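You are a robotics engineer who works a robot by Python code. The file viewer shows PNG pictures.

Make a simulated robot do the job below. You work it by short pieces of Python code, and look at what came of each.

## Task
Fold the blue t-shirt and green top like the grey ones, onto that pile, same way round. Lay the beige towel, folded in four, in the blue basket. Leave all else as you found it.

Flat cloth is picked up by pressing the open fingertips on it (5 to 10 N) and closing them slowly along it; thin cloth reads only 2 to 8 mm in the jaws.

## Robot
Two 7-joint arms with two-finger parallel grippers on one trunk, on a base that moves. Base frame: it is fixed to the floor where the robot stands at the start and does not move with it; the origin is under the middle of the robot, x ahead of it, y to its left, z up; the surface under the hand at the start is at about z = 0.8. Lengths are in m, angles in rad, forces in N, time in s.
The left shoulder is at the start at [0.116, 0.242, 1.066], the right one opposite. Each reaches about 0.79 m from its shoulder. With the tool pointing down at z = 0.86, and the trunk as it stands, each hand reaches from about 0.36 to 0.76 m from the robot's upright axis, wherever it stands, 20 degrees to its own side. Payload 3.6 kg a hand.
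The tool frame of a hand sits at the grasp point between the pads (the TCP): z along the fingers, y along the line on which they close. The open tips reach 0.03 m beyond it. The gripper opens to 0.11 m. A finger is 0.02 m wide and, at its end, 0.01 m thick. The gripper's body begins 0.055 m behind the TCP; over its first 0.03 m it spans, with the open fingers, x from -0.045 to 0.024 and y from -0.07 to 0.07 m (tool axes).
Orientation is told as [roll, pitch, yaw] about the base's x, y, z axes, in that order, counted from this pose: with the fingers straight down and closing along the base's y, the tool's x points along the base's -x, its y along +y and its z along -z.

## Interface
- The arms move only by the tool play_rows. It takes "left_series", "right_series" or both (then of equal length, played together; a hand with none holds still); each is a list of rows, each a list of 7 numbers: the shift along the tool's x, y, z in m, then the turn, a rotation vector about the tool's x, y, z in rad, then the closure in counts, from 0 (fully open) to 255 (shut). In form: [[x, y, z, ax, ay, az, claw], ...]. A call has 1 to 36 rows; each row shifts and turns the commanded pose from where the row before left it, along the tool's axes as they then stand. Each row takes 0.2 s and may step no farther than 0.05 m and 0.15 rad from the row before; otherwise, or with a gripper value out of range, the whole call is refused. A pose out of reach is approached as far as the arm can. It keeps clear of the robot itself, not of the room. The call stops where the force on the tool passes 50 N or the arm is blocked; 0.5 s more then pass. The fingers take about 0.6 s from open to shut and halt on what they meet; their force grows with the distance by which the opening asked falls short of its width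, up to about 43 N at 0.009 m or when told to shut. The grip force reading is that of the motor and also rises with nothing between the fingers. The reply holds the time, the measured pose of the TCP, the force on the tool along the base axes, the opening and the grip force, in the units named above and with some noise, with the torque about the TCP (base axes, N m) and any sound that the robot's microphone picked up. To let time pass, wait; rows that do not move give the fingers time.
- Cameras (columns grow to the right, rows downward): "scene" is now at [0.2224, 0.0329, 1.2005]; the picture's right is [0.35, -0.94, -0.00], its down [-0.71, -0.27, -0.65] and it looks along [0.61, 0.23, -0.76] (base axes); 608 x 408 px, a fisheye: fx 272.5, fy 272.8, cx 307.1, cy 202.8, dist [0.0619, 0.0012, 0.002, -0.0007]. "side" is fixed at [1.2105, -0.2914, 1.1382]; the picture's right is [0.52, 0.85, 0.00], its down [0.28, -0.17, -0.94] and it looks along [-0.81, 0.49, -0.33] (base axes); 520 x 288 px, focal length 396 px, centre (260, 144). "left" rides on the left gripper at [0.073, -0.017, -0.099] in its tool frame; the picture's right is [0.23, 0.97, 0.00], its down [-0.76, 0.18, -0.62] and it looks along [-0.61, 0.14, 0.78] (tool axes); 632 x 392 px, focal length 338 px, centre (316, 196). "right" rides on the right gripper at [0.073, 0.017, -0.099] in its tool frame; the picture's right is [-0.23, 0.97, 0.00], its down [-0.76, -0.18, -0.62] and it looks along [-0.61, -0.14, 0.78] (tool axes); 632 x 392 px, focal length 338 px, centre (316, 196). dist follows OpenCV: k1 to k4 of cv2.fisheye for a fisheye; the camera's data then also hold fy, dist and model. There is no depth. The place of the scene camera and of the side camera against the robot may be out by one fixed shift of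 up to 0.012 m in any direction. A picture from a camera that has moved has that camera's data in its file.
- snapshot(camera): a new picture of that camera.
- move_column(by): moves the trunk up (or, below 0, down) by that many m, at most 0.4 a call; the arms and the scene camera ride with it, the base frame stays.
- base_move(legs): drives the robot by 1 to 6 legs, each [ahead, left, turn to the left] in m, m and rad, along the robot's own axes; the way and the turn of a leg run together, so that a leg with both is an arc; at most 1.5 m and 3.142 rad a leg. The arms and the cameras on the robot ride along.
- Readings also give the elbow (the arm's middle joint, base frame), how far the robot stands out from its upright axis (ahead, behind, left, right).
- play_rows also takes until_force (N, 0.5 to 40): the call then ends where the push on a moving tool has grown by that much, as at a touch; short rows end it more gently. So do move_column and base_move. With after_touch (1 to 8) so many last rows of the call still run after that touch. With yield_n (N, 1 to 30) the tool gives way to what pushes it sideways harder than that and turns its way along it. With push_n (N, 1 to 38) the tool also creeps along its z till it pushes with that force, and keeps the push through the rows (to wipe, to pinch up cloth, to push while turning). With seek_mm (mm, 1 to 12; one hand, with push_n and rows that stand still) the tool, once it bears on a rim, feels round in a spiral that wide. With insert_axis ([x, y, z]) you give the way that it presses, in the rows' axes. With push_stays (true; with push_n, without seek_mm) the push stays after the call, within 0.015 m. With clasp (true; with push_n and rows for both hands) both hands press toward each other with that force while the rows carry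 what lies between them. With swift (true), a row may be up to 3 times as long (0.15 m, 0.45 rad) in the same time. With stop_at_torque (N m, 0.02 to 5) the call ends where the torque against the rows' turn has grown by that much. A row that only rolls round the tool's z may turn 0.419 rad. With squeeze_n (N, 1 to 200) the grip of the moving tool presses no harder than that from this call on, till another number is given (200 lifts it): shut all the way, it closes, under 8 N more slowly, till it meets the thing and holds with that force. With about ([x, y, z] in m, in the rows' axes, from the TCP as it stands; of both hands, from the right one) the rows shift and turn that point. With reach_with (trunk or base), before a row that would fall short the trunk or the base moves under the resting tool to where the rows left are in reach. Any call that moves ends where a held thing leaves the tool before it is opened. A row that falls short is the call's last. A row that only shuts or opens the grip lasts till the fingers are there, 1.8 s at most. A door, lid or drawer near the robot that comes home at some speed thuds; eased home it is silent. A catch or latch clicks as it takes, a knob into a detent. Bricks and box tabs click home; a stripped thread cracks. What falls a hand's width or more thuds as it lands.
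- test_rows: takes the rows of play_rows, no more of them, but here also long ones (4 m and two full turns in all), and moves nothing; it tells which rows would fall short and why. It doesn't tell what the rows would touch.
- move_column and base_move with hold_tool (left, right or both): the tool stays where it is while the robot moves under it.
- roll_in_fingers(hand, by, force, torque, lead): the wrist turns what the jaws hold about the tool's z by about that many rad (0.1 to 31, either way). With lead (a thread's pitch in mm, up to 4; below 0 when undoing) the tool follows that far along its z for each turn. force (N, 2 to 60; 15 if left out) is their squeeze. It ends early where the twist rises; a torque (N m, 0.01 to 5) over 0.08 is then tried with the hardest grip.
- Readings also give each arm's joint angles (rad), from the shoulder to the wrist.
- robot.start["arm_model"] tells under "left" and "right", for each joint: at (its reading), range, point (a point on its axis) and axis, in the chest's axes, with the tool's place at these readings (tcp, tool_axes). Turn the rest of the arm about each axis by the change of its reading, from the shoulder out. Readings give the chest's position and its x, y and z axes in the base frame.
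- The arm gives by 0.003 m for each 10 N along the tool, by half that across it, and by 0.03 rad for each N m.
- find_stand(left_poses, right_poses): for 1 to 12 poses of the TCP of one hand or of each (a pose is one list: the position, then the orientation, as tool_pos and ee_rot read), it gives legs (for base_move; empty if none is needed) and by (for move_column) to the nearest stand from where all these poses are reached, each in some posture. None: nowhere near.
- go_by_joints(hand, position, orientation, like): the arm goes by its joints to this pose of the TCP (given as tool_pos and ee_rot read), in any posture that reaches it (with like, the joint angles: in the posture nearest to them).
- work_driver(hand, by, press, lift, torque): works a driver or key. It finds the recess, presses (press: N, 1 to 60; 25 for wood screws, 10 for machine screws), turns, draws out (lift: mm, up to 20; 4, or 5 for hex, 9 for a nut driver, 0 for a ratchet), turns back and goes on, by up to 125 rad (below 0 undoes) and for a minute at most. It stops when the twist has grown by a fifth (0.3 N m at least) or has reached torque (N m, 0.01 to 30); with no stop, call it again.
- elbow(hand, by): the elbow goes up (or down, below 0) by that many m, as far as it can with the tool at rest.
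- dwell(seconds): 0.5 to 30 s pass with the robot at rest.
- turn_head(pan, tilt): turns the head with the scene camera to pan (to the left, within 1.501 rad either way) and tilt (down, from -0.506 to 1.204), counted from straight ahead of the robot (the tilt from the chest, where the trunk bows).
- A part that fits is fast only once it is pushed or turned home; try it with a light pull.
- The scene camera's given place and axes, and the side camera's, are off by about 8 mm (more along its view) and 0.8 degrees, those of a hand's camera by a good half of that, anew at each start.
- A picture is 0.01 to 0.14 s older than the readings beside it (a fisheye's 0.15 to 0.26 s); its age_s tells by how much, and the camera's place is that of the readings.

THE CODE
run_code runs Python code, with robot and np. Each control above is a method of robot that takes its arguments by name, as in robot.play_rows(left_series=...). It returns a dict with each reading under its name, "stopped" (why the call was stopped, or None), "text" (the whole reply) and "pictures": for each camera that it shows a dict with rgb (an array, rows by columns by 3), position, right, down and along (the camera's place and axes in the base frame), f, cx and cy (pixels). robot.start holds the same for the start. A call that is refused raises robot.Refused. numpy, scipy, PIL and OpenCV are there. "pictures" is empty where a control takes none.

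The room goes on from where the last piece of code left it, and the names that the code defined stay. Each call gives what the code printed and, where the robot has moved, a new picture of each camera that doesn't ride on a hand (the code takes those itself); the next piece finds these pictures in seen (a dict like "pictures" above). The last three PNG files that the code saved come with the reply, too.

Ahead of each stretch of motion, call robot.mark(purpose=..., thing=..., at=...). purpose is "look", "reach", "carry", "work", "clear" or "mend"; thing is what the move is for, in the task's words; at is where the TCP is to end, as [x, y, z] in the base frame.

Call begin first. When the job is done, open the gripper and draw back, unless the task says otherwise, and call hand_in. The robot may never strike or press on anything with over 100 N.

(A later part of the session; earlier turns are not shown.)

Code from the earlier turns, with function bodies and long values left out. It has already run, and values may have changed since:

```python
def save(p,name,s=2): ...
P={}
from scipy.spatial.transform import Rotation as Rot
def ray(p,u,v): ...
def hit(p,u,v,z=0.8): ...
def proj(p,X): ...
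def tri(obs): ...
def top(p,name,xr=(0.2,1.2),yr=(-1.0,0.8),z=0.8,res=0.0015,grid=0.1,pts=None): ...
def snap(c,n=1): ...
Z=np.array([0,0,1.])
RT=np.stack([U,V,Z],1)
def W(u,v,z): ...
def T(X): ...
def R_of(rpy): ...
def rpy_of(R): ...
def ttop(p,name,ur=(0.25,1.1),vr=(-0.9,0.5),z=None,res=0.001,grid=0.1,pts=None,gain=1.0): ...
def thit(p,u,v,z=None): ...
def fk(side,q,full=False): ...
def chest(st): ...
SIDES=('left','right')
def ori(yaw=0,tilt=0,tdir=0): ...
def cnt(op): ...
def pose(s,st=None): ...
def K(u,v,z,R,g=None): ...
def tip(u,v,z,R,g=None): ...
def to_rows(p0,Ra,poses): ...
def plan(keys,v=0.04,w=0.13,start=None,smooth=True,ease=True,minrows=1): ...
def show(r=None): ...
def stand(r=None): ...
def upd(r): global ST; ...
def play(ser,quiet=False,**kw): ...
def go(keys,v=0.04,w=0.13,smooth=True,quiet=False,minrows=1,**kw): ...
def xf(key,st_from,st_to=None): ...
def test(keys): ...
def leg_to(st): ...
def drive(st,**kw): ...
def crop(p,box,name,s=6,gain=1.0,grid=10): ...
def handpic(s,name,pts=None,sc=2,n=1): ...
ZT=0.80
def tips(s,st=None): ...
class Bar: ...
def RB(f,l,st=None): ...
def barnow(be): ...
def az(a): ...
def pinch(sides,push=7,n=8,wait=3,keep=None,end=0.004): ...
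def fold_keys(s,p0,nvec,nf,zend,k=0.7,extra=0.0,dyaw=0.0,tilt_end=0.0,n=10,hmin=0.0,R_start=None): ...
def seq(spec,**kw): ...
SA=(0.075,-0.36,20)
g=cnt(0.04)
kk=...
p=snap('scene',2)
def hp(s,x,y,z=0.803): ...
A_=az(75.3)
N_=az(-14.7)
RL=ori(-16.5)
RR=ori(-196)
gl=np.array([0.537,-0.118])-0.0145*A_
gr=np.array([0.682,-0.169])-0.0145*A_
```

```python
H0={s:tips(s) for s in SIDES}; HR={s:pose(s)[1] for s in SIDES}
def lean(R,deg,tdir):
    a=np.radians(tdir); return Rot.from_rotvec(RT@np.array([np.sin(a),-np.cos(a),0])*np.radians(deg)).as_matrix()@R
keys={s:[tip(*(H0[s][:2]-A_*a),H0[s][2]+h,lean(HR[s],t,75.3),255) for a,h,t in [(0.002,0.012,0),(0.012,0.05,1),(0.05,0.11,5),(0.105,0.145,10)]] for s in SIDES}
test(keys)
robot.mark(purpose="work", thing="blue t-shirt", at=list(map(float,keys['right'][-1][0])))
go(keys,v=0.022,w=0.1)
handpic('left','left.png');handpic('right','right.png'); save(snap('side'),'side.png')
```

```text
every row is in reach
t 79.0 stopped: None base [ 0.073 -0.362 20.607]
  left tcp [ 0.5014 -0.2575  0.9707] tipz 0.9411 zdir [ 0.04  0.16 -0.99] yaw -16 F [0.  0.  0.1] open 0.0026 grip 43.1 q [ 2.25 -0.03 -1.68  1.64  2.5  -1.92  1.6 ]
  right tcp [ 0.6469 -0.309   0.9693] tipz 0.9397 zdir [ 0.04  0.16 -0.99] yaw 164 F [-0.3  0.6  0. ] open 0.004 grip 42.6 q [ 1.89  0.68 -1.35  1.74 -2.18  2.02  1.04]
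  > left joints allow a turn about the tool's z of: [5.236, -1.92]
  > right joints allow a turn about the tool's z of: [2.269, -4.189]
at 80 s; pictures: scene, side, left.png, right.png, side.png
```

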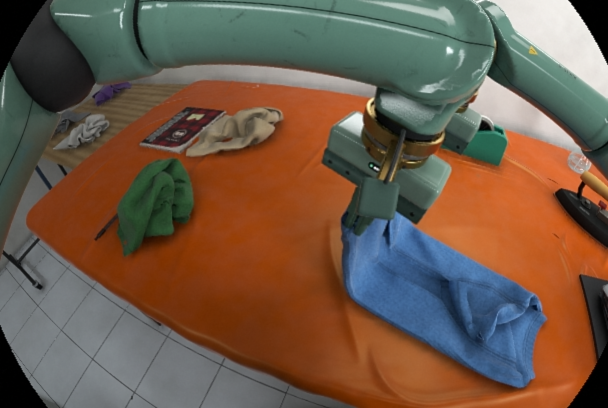

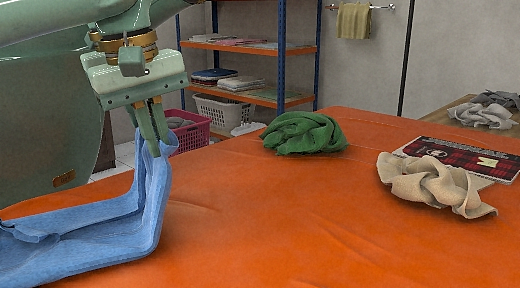

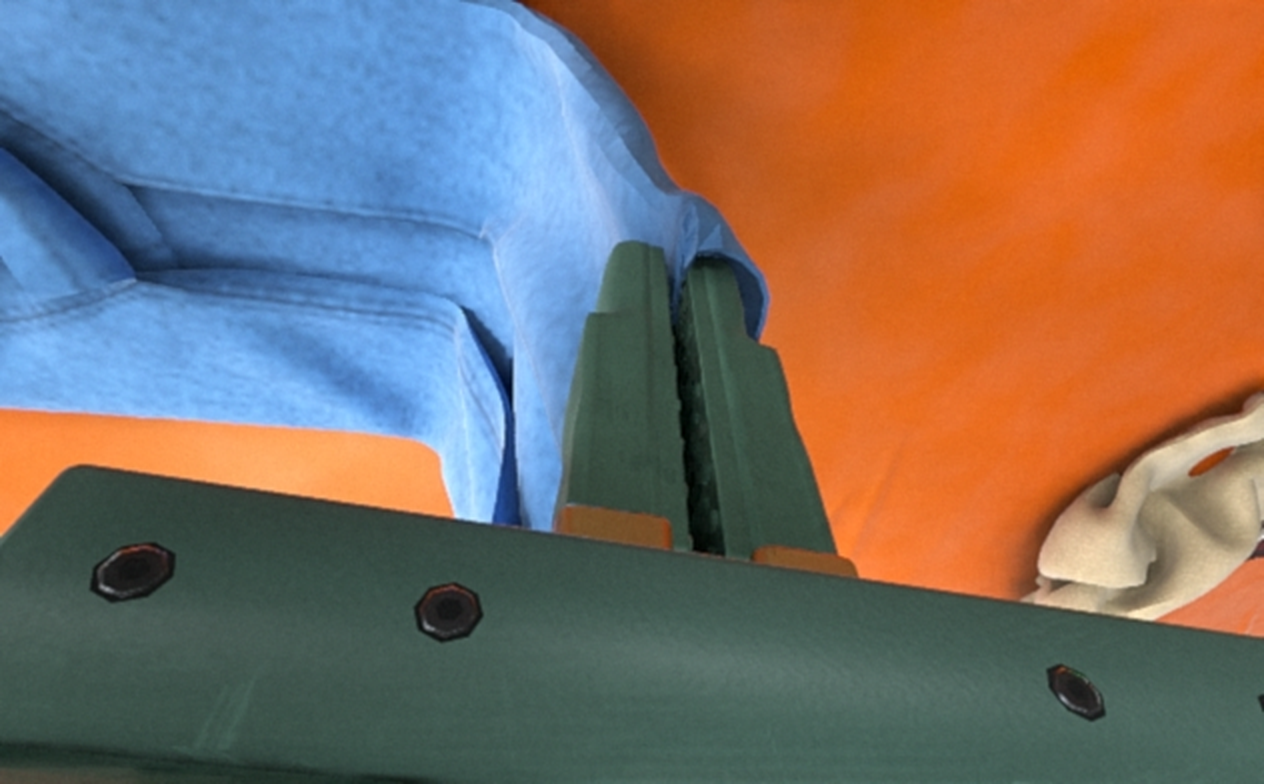

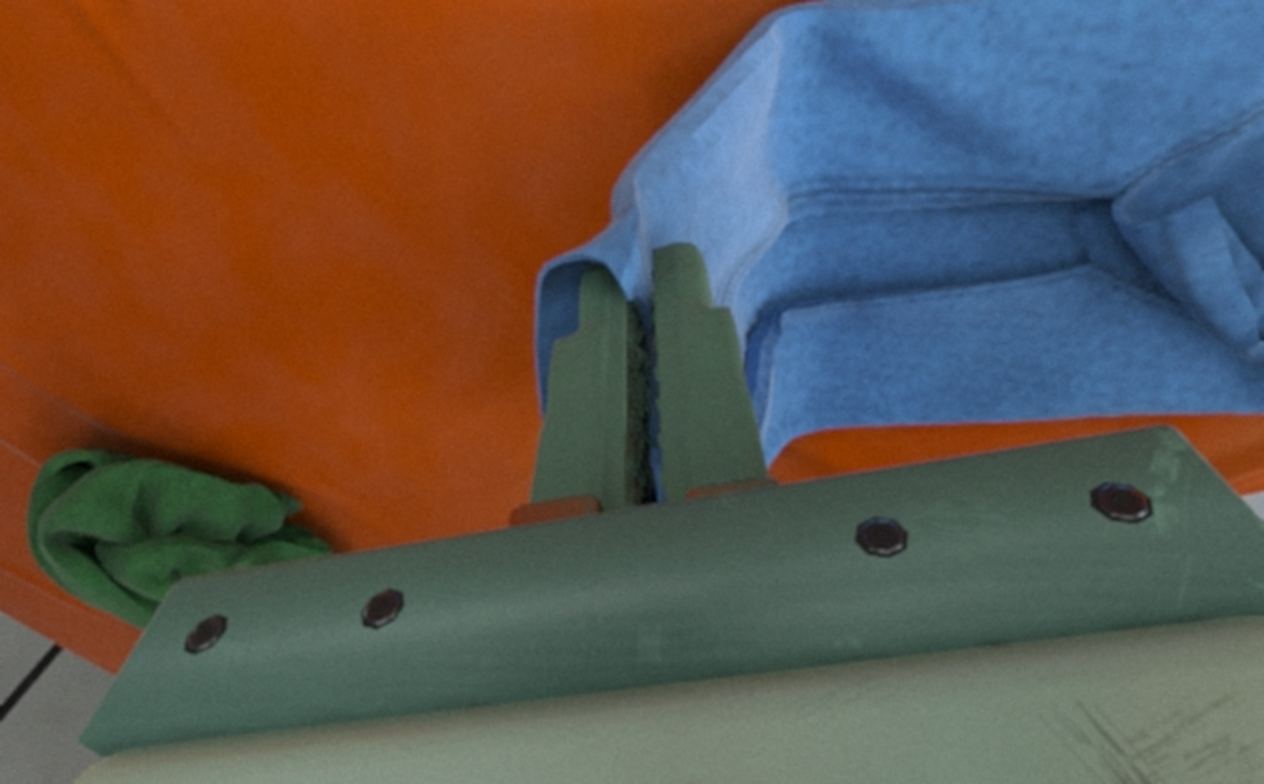

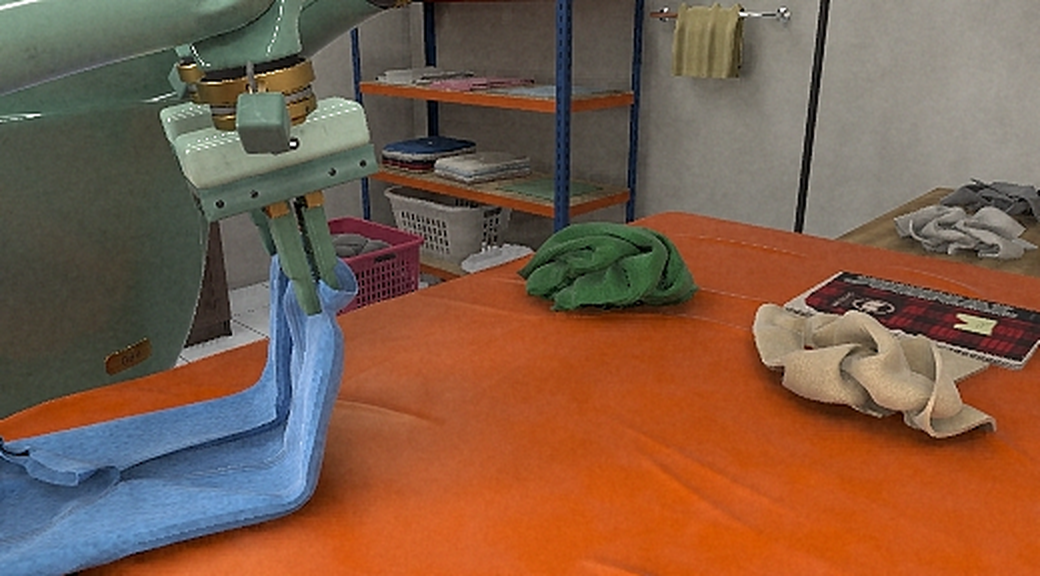

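```python
c=stand(); SB=(c[0]-0.205*A_[0],c[1]-0.205*A_[1],c[2])
robot.mark(purpose="work", thing="blue t-shirt", at=list(map(float,W(0.565,-0.60,0.86))))
drive(SB)
handpic('left','left.png');handpic('right','right.png');
p=snap('scene',2); ttop(p,'t1.png',ur=(0.3,0.95),vr=(-1.1,-0.2),res=0.0008);
```

```text
t 82.1 stopped: None base [ 0.023 -0.563 20.836]
  left tcp [ 0.4504 -0.4608  0.9712] tipz 0.9417 zdir [ 0.04  0.17 -0.98] yaw -16 F [ 0.1 -0.1  0.1] open 0.0026 grip 43.0 q [ 2.25 -0.03 -1.68  1.64  2.51 -1.93  1.6 ]
  right tcp [ 0.5959 -0.5113  0.969 ] tipz 0.9395 zdir [ 0.05  0.17 -0.98] yaw 164 F [-0.3  0.2  0. ] open 0.004 grip 42.5 q [ 1.89  0.68 -1.34  1.75 -2.18  2.01  1.05]
at 83 s; pictures: scene, side, left.png, right.png, t1.png
```

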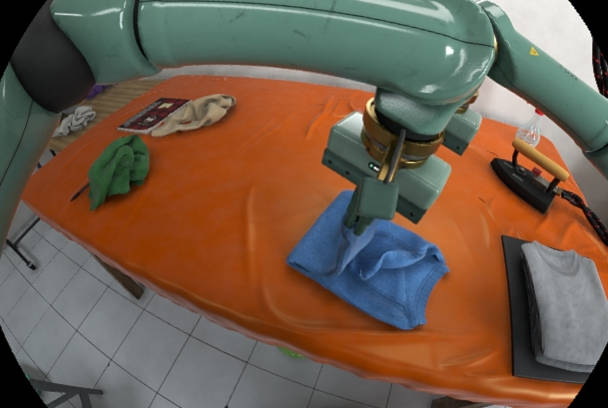

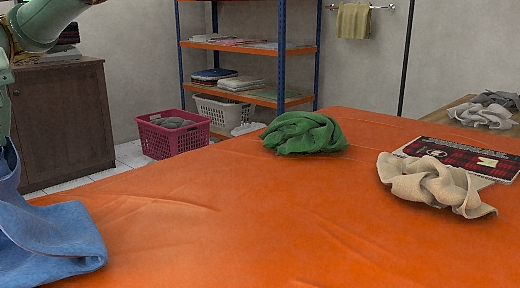

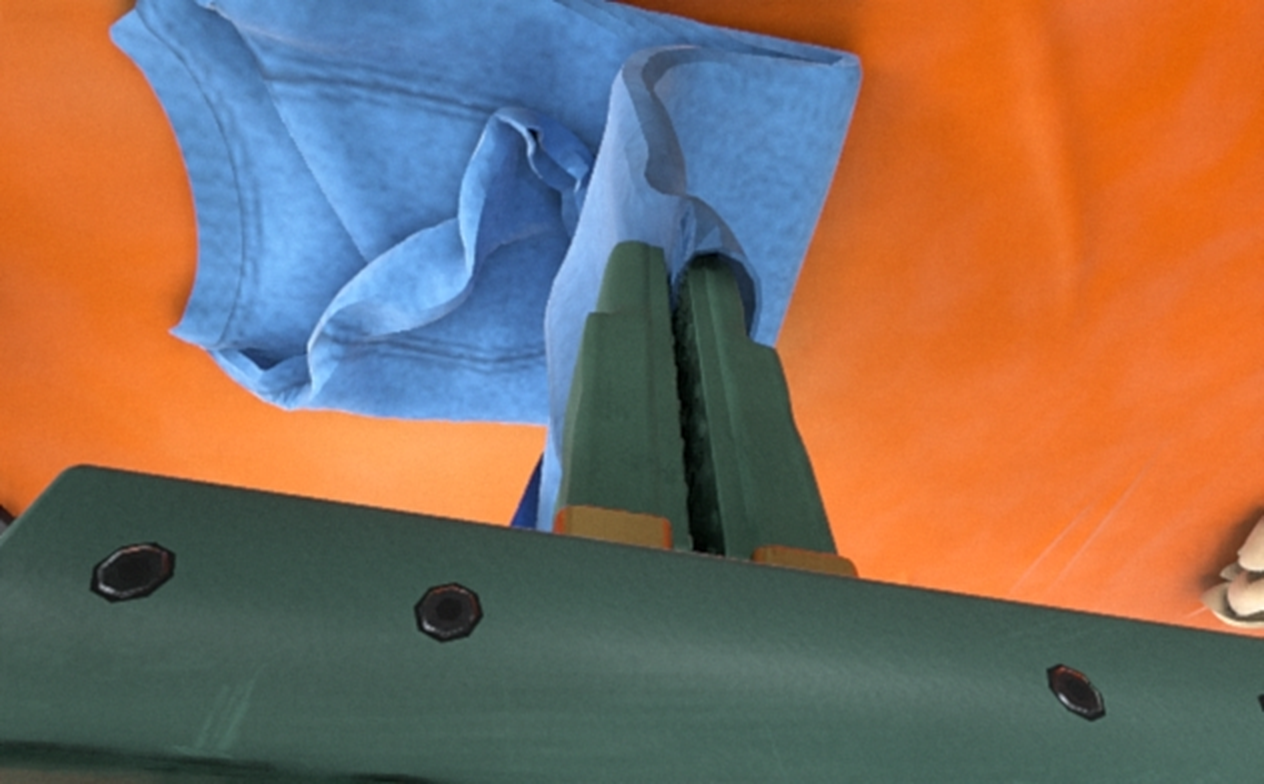

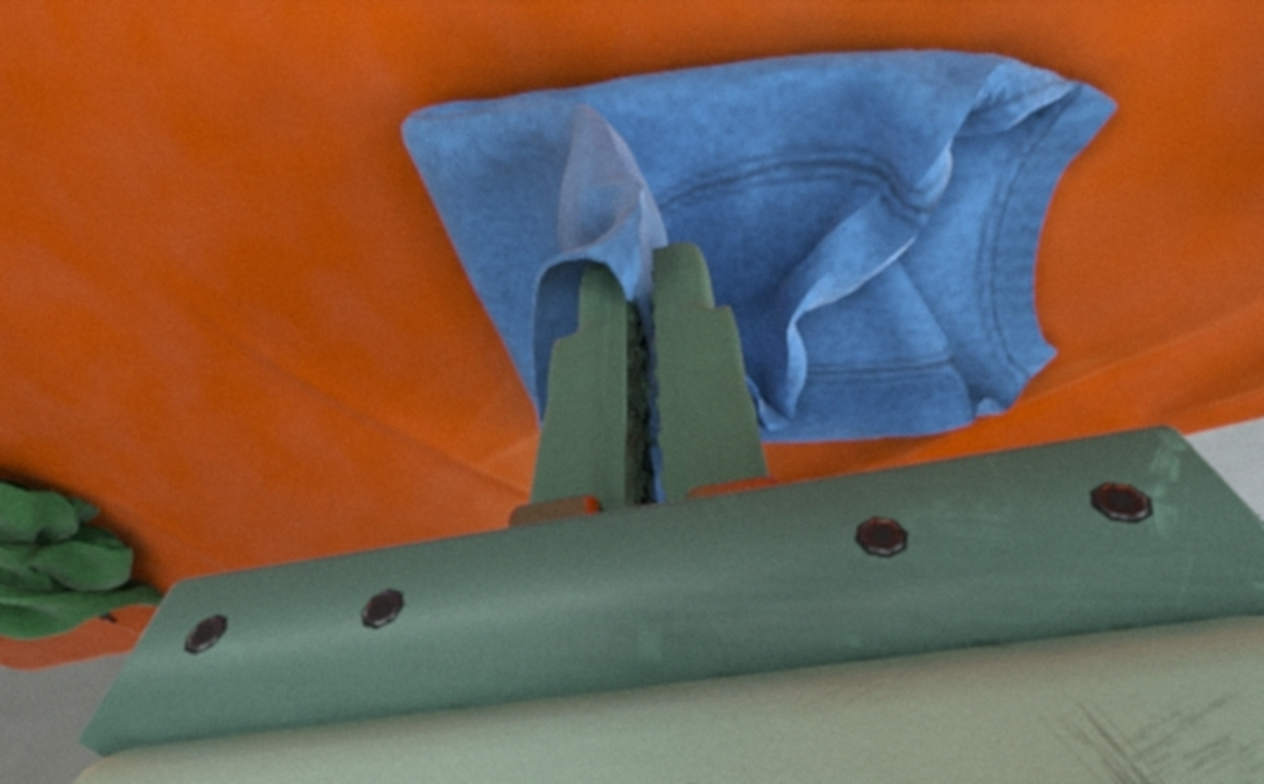

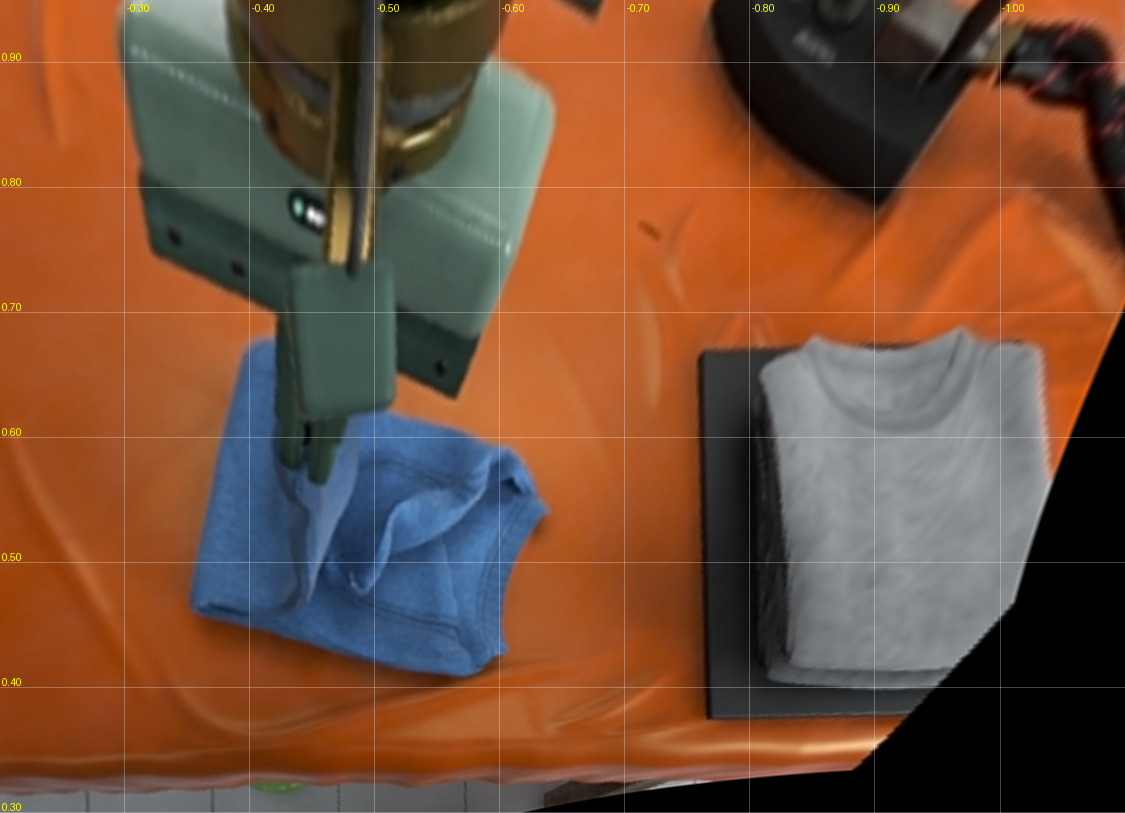

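```python
def an(x): return np.round([x[:2]@A_,x[:2]@N_],4)
for nm,s,x,y,z in [('collar near','left',110,33,0.803),('collar far','left',170,330,0.803),('crease near','left',860,60,0.812),('crease mid','left',780,340,0.815),('far edge','left',540,424,0.805),('near edge','left',650,10,0.805),
                   ('collar near','right',1057,353,0.803),('collar far','right',1117,105,0.803),('crease far','right',403,125,0.812),('crease mid','right',535,415,0.815),('far edge','right',800,55,0.805),('near edge','right',850,442,0.805)]:
    q=hp(s,x,y,z); print(s,nm,q,an(q))
for s in SIDES: print(s,an(tips(s)),an(H0[s]))
```

```text
left collar near [ 0.4171 -0.599   0.803 ] [-0.4736  0.5554]
left collar far [ 0.527  -0.6328  0.803 ] [-0.4783  0.6703]
left crease near [ 0.4468 -0.3466  0.812 ] [-0.2219  0.5201]
left crease mid [ 0.5707 -0.3669  0.815 ] [-0.2101  0.6451]
left far edge [ 0.6102 -0.4889  0.805 ] [-0.3181  0.7143]
left near edge [ 0.4249 -0.4245  0.805 ] [-0.3028  0.5187]
right collar near [ 0.4323 -0.6003  0.803 ] [-0.4709  0.5705]
right collar far [ 0.5323 -0.632   0.803 ] [-0.4762  0.6753]
right crease far [ 0.6399 -0.3987  0.812 ] [-0.2233  0.7202]
right crease mid [ 0.4916 -0.3625  0.815 ] [-0.2259  0.5675]
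right far edge [ 0.5941 -0.544   0.805 ] [-0.3754  0.7127]
right near edge [ 0.411  -0.5038  0.805 ] [-0.383   0.5254]
left [-0.3262  0.5525] [-0.0109  0.55  ]
right [-0.338   0.7062] [-0.0234  0.7025]
at 83 s; pictures: none, as the robot has not moved
```

```python
T0={s:tips(s) for s in SIDES}
keys={s:[tip(*(T0[s][:2]-A_*a-N_*b),z,lean(HR[s],t,75.3),255) for a,b,z,t in [(0.035,0.002,0.913,14),(0.072,0.005,0.868,20),(0.094,0.006,0.836,24)]] for s in SIDES}
r=test(keys)
if 'every' in r['text']:
    go(keys,v=0.02,w=0.1)
    handpic('left','left.png');handpic('right','right.png');
```

```text
left hand would fall short: row 3 (row 3: joint 2 at its end (1 is at the shoulder); short by 0.007 m and 0.017 rad; the last pose is in reach with the trunk moved by 0.05 m; with reach_with the robot looks for a place from which the rows are in reach)
at 83 s; pictures: scene, side
```

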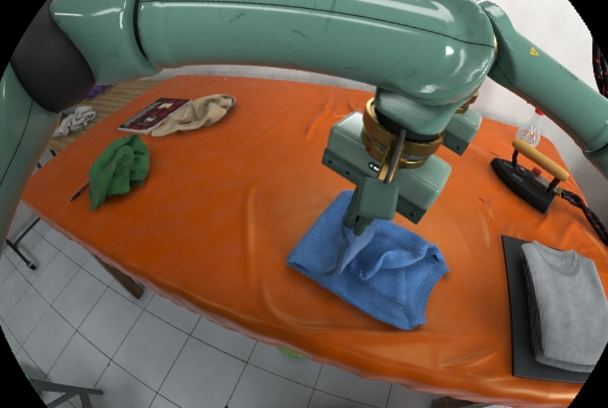

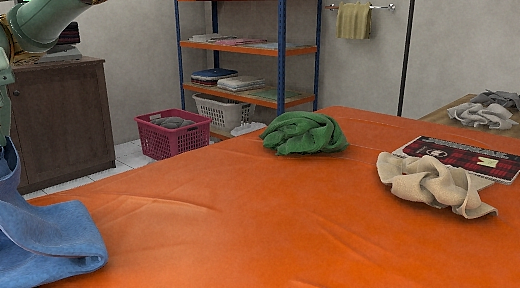

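```python
tl={'left':[11,12,12,12],'right':[14,19,22,22]}
keys={s:[tip(*(T0[s][:2]-A_*a-N_*b),z,lean(HR[s],t,75.3),255) for (a,b,z),t in zip([(0.035,0.002,0.913),(0.072,0.005,0.868),(0.094,0.006,0.836),(0.125,0.006,0.86)],tl[s])] for s in SIDES}
r=test(keys)
if 'every' in r['text']:
    go({s:keys[s][:3] for s in SIDES},v=0.02,w=0.1)
    handpic('left','left.png');handpic('right','right.png');
```

```text
every row is in reach
t 85.3 stopped: None base [ 0.023 -0.563 20.836]
  left tcp [ 0.42   -0.5506  0.8649] tipz 0.8355 zdir [ 0.06  0.19 -0.98] yaw -16 F [-0.1  0.1  0.3] open 0.0026 grip 42.9 q [ 2.1  -0.33 -1.8   1.57  2.29 -1.74  1.74]
  right tcp [ 0.5646 -0.6062  0.8641] tipz 0.8363 zdir [ 0.1   0.37 -0.93] yaw 164 F [-0.5  1.2  0.3] open 0.0039 grip 42.8 q [ 1.44  1.14 -1.19  2.16 -2.15  1.52  1.18]
  > left joints allow a turn about the tool's z of: [5.411, -1.396]
  > right joints allow a turn about the tool's z of: [2.269, -4.189]
at 86 s; pictures: scene, side, left.png, right.png
```

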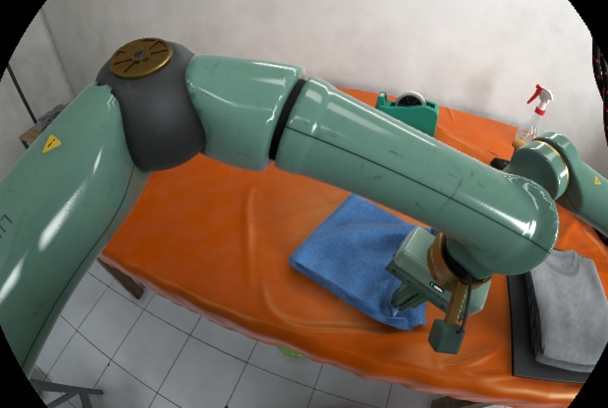

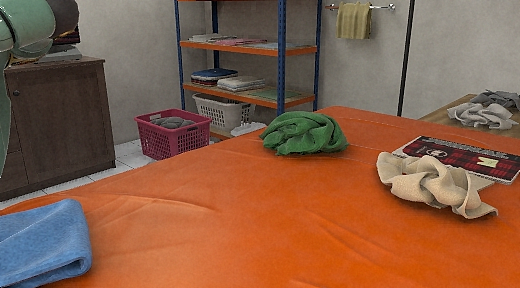

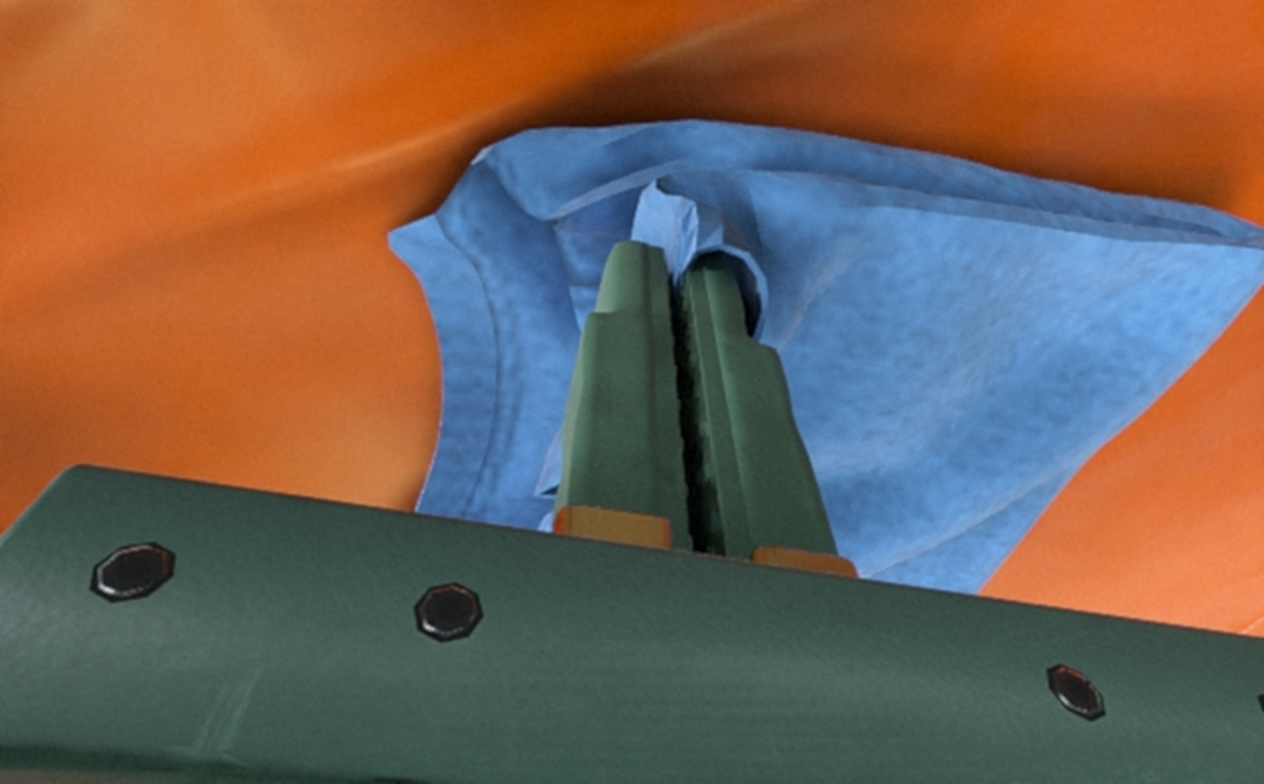

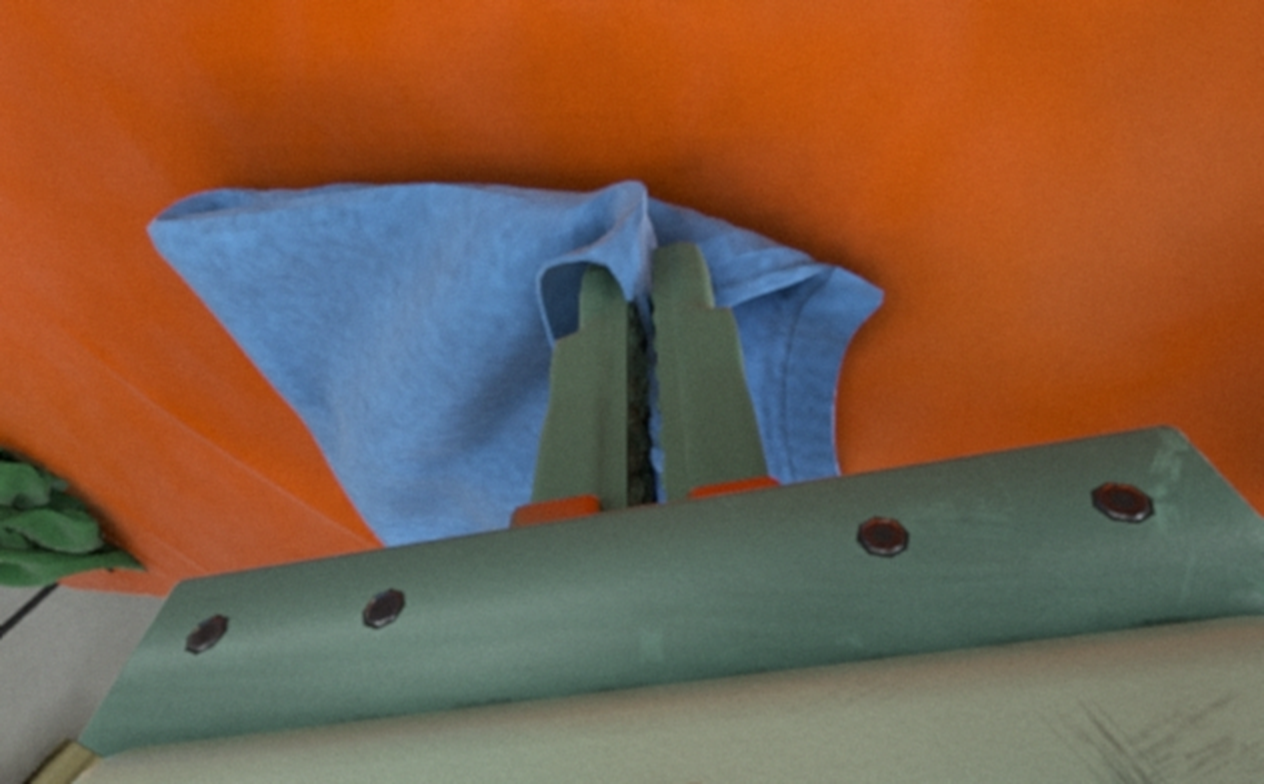

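```python
robot.mark(purpose="clear", thing="blue t-shirt", at=list(map(float,W(0.56,-0.63,0.93))))
spec={}
for s in SIDES:
    t0=tips(s); R=pose(s)[1]; d=np.r_[-A_,0]
    spec[s]=[tip(*(t0+d*a+Z*b),R,cnt(o)) for a,b,o in [(0.003,-0.001,0.012),(0.007,-0.002,0.018),(0.015,-0.003,0.018),(0.025,-0.003,0.018),(0.033,0.002,0.018),(0.037,0.014,0.018),(0.035,0.035,0.02),(0.025,0.06,0.025)]]
print(robot.test_rows(**{s+'_series':to_rows(*pose(s),spec[s]) for s in SIDES})['text'])
seq(spec,quiet=True)
g=cnt(0.05)
gl=-0.232*A_+0.55*N_; gr=-0.238*A_+0.695*N_
robot.mark(purpose="reach", thing="blue t-shirt", at=list(map(float,W(*gr,0.84))))
RL=ori(-14.7); RR=ori(-194.7)
go({'left':[tip(*(gl-0.1*A_),0.915,RL,g),tip(*gl,0.90,RL,g)],'right':[tip(*(gr-0.1*A_),0.915,RR,g),tip(*gr,0.90,RR,g)]},v=0.04)
handpic('left','left.png',[(*gl,0.82)]);handpic('right','right.png',[(*gr,0.82)]);
p=snap('scene',2); ttop(p,'t1.png',ur=(0.3,0.85),vr=(-1.1,-0.2),res=0.0008,z=0.815);
```

```text
every row is in reach
t 89.8 stopped: None base [ 0.023 -0.563 20.836]
  left tcp [ 0.4741 -0.3638  0.9293] tipz 0.8993 zdir [-0.  0. -1.] yaw -15 F [-0.3 -0.1  0.2] open 0.0497 grip 0.1 q [ 1.78  0.27 -1.32  1.72  2.37 -2.28  1.64]
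  right tcp [ 0.6113 -0.4055  0.9297] tipz 0.8997 zdir [-0.   -0.01 -1.  ] yaw 166 F [-0.2 -0.   0.3] open 0.0499 grip 0.1 q [ 1.9   0.24 -1.48  1.24 -2.27  2.1   0.9 ]
  > left joints allow a turn about the tool's z of: [5.061, -2.269]
  > right joints allow a turn about the tool's z of: [2.269, -4.014]
at 90 s; pictures: scene, side, left.png, right.png, t1.png
```

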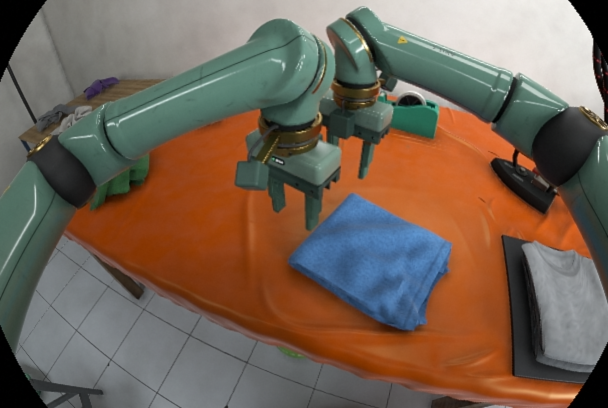

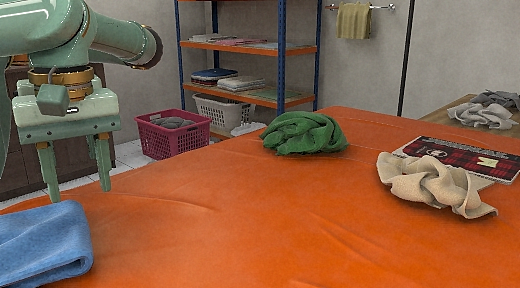

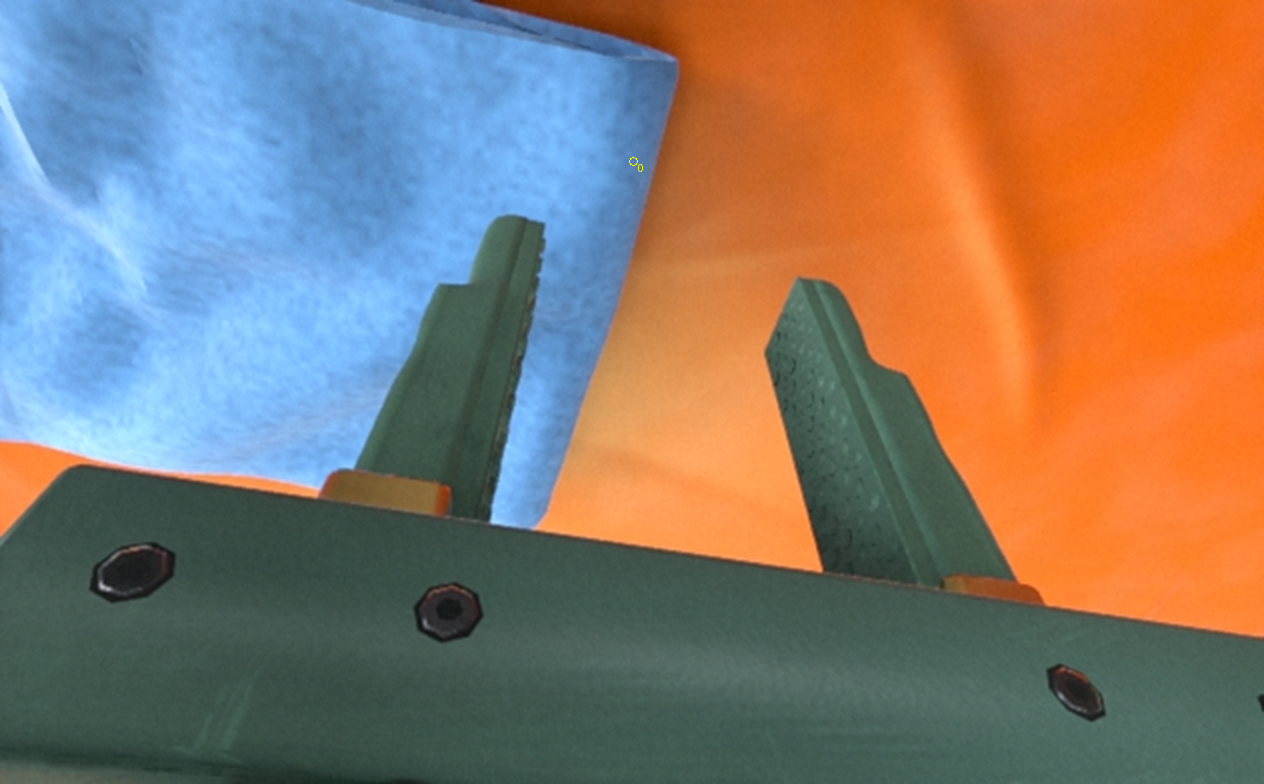

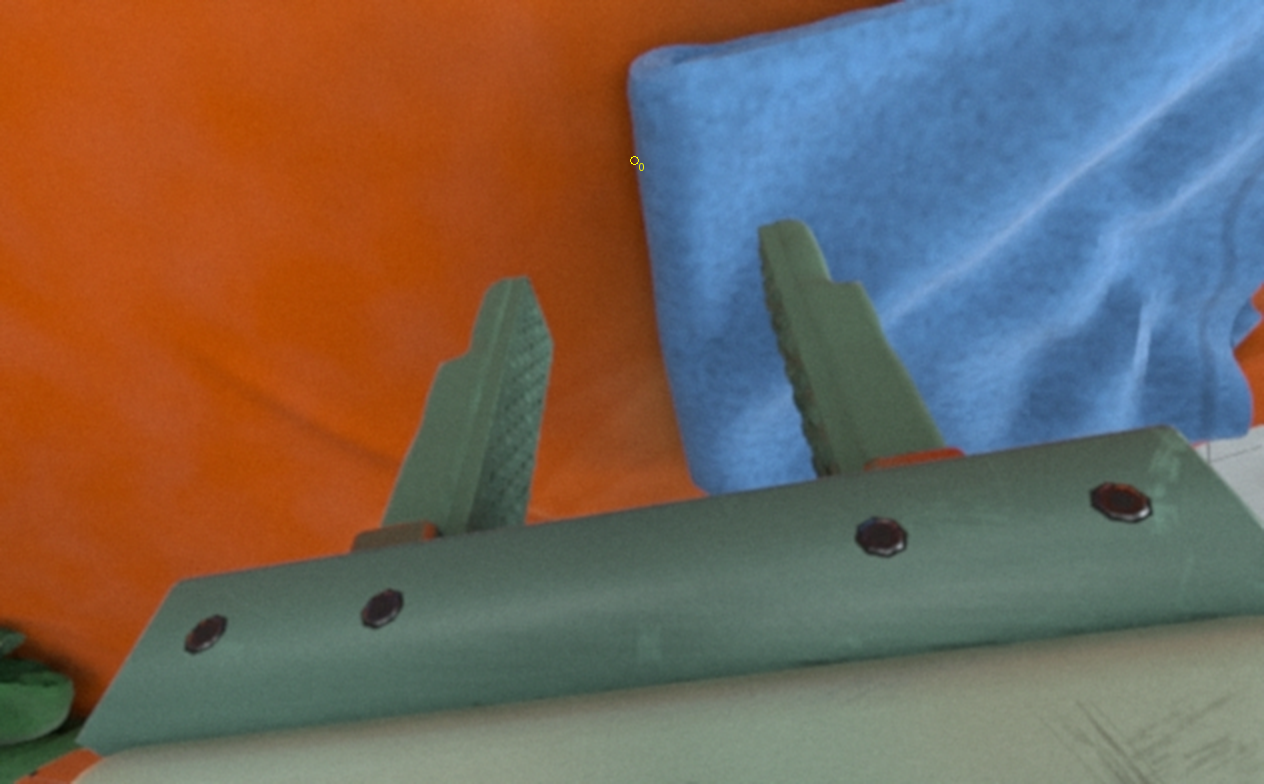

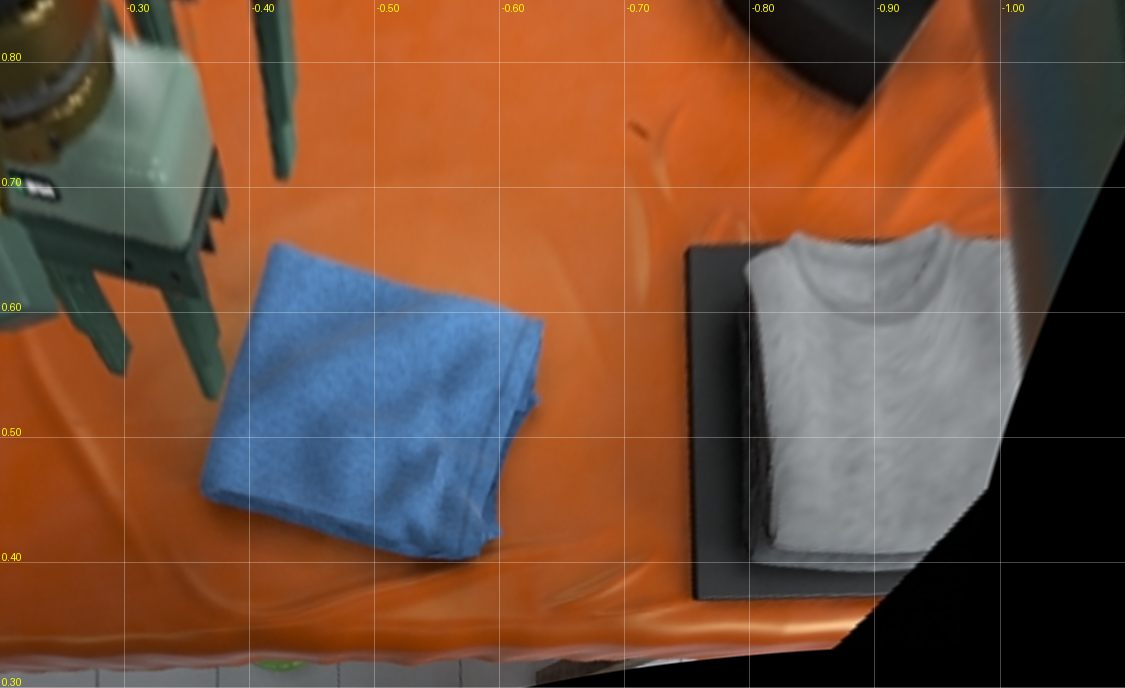

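```python
for nm,s,x,y,z in [('near','left',679,62,0.812),('edge','left',650,180,0.812),('far','left',545,520,0.812),('far','right',629,72,0.812),('edge','right',640,190,0.812),('near','right',695,485,0.812)]:
    q=hp(s,x,y,z); print(s,nm,q,an(q))
P['b4']=p
X,res=tri([(P['s1'],499,168),(P['sceneD'],588,184),(P['sceneR'],373,181),(P['b1'],565,295)]); print('rim corner',T(X),res)
zr=X[2]
for uv in [(499,168),(570,263),(548,128),(607,190)]: print(thit(P['s1'],*uv,zr))
for uv in [(444,248),(486,319)]: print('leg',thit(P['s1'],*uv,0))
crop(P['b4'],(490,225,608,390),'c.png',6,1.3); crop(P['b2'],(470,205,608,365),'c2.png',6,1.3);
```

```text
left near [ 0.447  -0.3495  0.812 ] [-0.2247  0.521 ]
left edge [ 0.4822 -0.3585  0.812 ] [-0.2244  0.5574]
left far [ 0.6475 -0.4111  0.812 ] [-0.2334  0.7306]
right far [ 0.6334 -0.4163  0.812 ] [-0.242   0.7183]
right edge [ 0.5996 -0.4027  0.812 ] [-0.2374  0.6821]
right near [ 0.4628 -0.3611  0.812 ] [-0.2319  0.5393]
rim corner [ 0.3048 -1.0227  0.6591] [0.0097 0.0065 0.0064 0.0095]
[ 0.3136 -1.0307  0.6591]
[-0.0038 -1.0243  0.6591]
[ 0.3169 -1.3929  0.6591]
[ 0.0179 -1.4291  0.6591]
leg [ 0.231  -1.1462  0.    ]
leg [-0.1654 -1.1131  0.    ]
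at 90 s; pictures: c.png, c2.png
```

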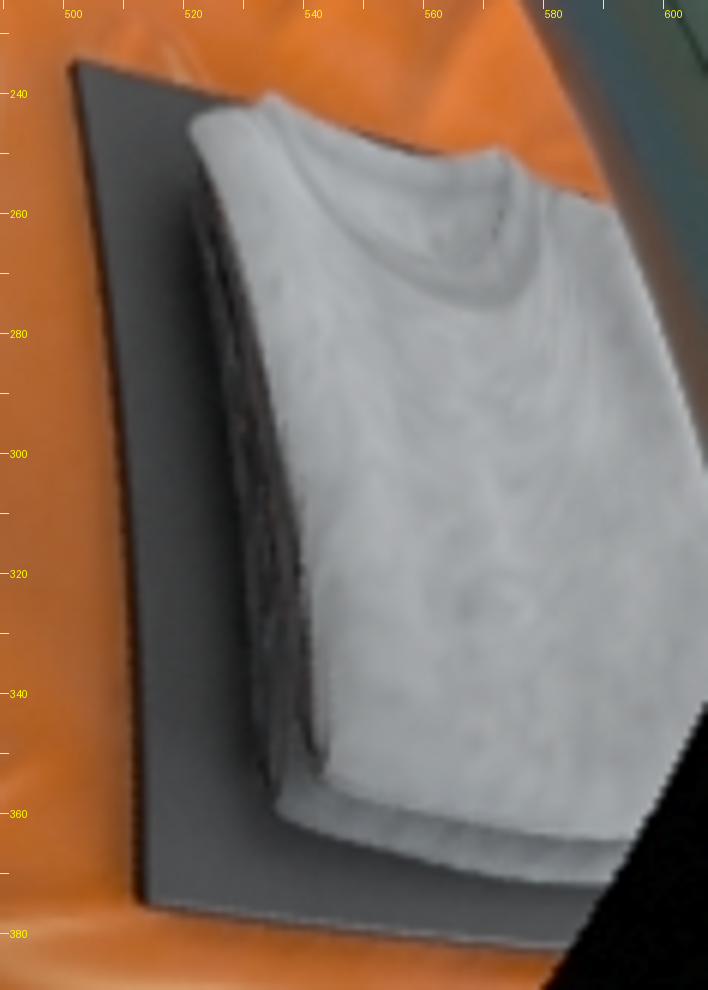

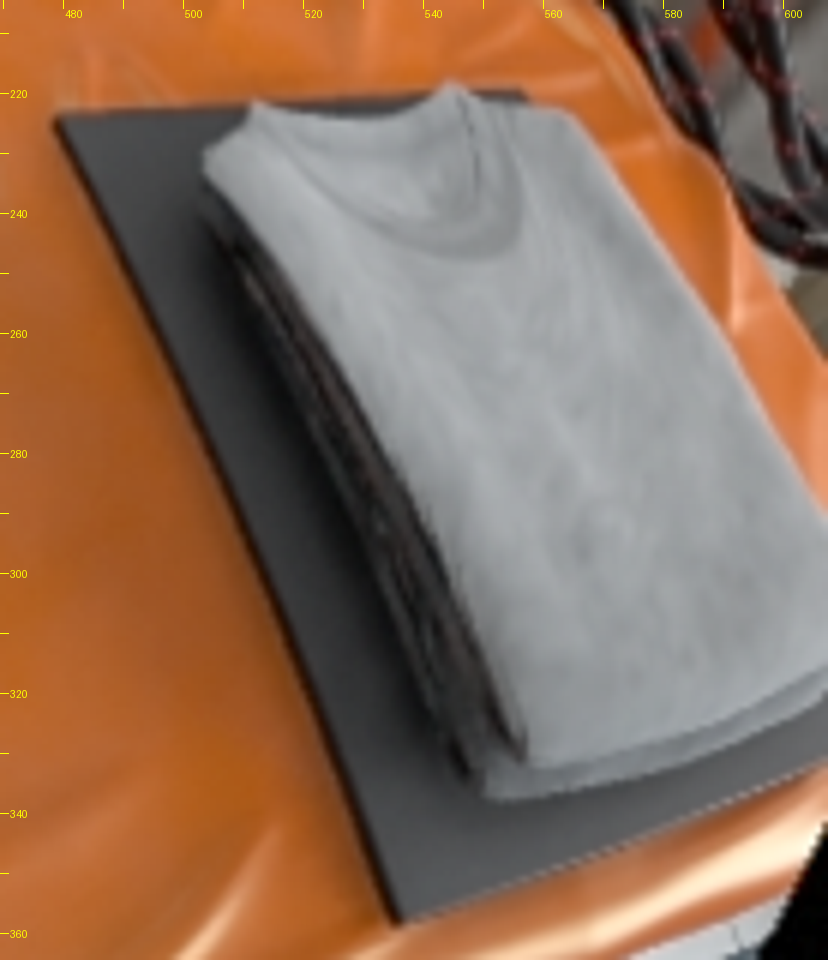

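```python
obs={'s1':dict(FL=(355.5,71),NL=(446,156),NR=(508,116.5),cl=(382.5,57.5),cr=(413,48.5),sl=(378,66),sr=(432,48),nl=(454,126),nr=(497,100)),
     'b2':dict(FL=(478.5,224),NL=(535.5,358.5),FR=(557,219.5),cl=(511.5,221.5),cr=(544.5,218.5),sl=(503.5,230.5),sr=(564,223),nl=(558,331)),
     'b4':dict(FL=(501.5,234.5),NL=(513,375.5),cl=(534,240),cr=(573,249.5),sl=(521.5,245),nl=(544,353))}
ref=(hit(P['b4'],*obs['b4']['FL'],0.804)+hit(P['b4'],*obs['b4']['NL'],0.804))/2
Q={}
for k_,o in obs.items():
    m=(hit(P[k_],*o['FL'],0.804)+hit(P[k_],*o['NL'],0.804))/2
    q=dict(P[k_]); q['position']=q['position']+ref-m; Q[k_]=q
    print(k_,{n_:thit(q,*o[n_],0.804)[:2] for n_ in o if n_.isupper()})
for n_ in ('cl','cr','sl','sr','nl'):
    X,res=tri([(Q[k_],*obs[k_][n_]) for k_ in obs if n_ in obs[k_]]); print(n_,T(X),res)
for z in (0.83,0.835,0.84): print(z,{n_:thit(Q['s1'],*obs['s1'][n_],z)[:2] for n_ in ('sl','sr','nl','nr')})
```

```text
s1 {'FL': array([ 0.6593, -0.7559]), 'NL': array([ 0.3784, -0.7649]), 'NR': array([ 0.384 , -1.0139])}
b2 {'FL': array([ 0.6636, -0.757 ]), 'NL': array([ 0.374 , -0.7638]), 'FR': array([ 0.67  , -1.0156])}
b4 {'FL': array([ 0.6638, -0.757 ]), 'NL': array([ 0.3738, -0.7638])}
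cl [ 0.6401 -0.8141  0.8375] [0.001  0.001  0.0005]
cr [ 0.6505 -0.9277  0.8323] [0.002  0.0014 0.0008]
sl [ 0.6157 -0.7784  0.839 ] [0.0004 0.0008 0.0011]
sr [ 0.6288 -0.9747  0.8386] [0.0025 0.0025]
nl [ 0.4015 -0.7871  0.8509] [0.0029 0.0011 0.0019]
0.83 {'sl': array([ 0.6256, -0.7891]), 'sr': array([ 0.6365, -0.9844]), 'nl': array([ 0.4137, -0.8112]), 'nr': array([ 0.4227, -0.9908])}
0.835 {'sl': array([ 0.6203, -0.7835]), 'sr': array([ 0.631 , -0.9761]), 'nl': array([ 0.4115, -0.8053]), 'nr': array([ 0.4203, -0.9823])}
0.84 {'sl': array([ 0.615 , -0.7779]), 'sr': array([ 0.6256, -0.9677]), 'nl': array([ 0.4092, -0.7994]), 'nr': array([ 0.418 , -0.9739])}
at 90 s; pictures: none, as the robot has not moved
```

```python
gl=(-0.2245-0.018)*A_+0.550*N_; gr=(-0.239-0.018)*A_+0.691*N_
RL=lean(ori(-15),5,255.3); RR=lean(ori(-197),5,255.3)
robot.mark(purpose="reach", thing="blue t-shirt", at=list(map(float,W(*gr,0.835))))
go({'left':[tip(*(gl+0.004*A_),0.85,RL,g),tip(*gl,0.812,RL,g)],'right':[tip(*(gr+0.004*A_),0.85,RR,g),tip(*gr,0.81,RR,g)]},v=0.022,quiet=True)
pinch(SIDES,push=8,keep={'left':-1,'right':1},wait=6,n=9,end=0.008)
handpic('left','left.png');handpic('right','right.png');save(snap('side'),'side.png')
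```

```text
t 95.1 stopped: None base [ 0.023 -0.563 20.836]
  left tcp [ 0.4659 -0.3919  0.8343] tipz 0.8044 zdir [-0.02 -0.08 -1.  ] yaw -15 F [1.2 2.5 6.3] open 0.0074 grip 39.5 q [ 1.5   0.24 -1.3   1.73  2.07 -2.16  1.55]
  right tcp [ 0.5972 -0.4407  0.8354] tipz 0.8055 zdir [-0.02 -0.07 -1.  ] yaw 163 F [-0.3  3.3 10.6] open 0.0101 grip 40.1 q [ 1.73  0.33 -1.53  1.39 -2.33  2.    1.06]
  > left joints allow a turn about the tool's z of: [4.887, -2.443]
  > right joints allow a turn about the tool's z of: [2.094, -4.189]
at 96 s; pictures: scene, side, left.png, right.png, side.png
```

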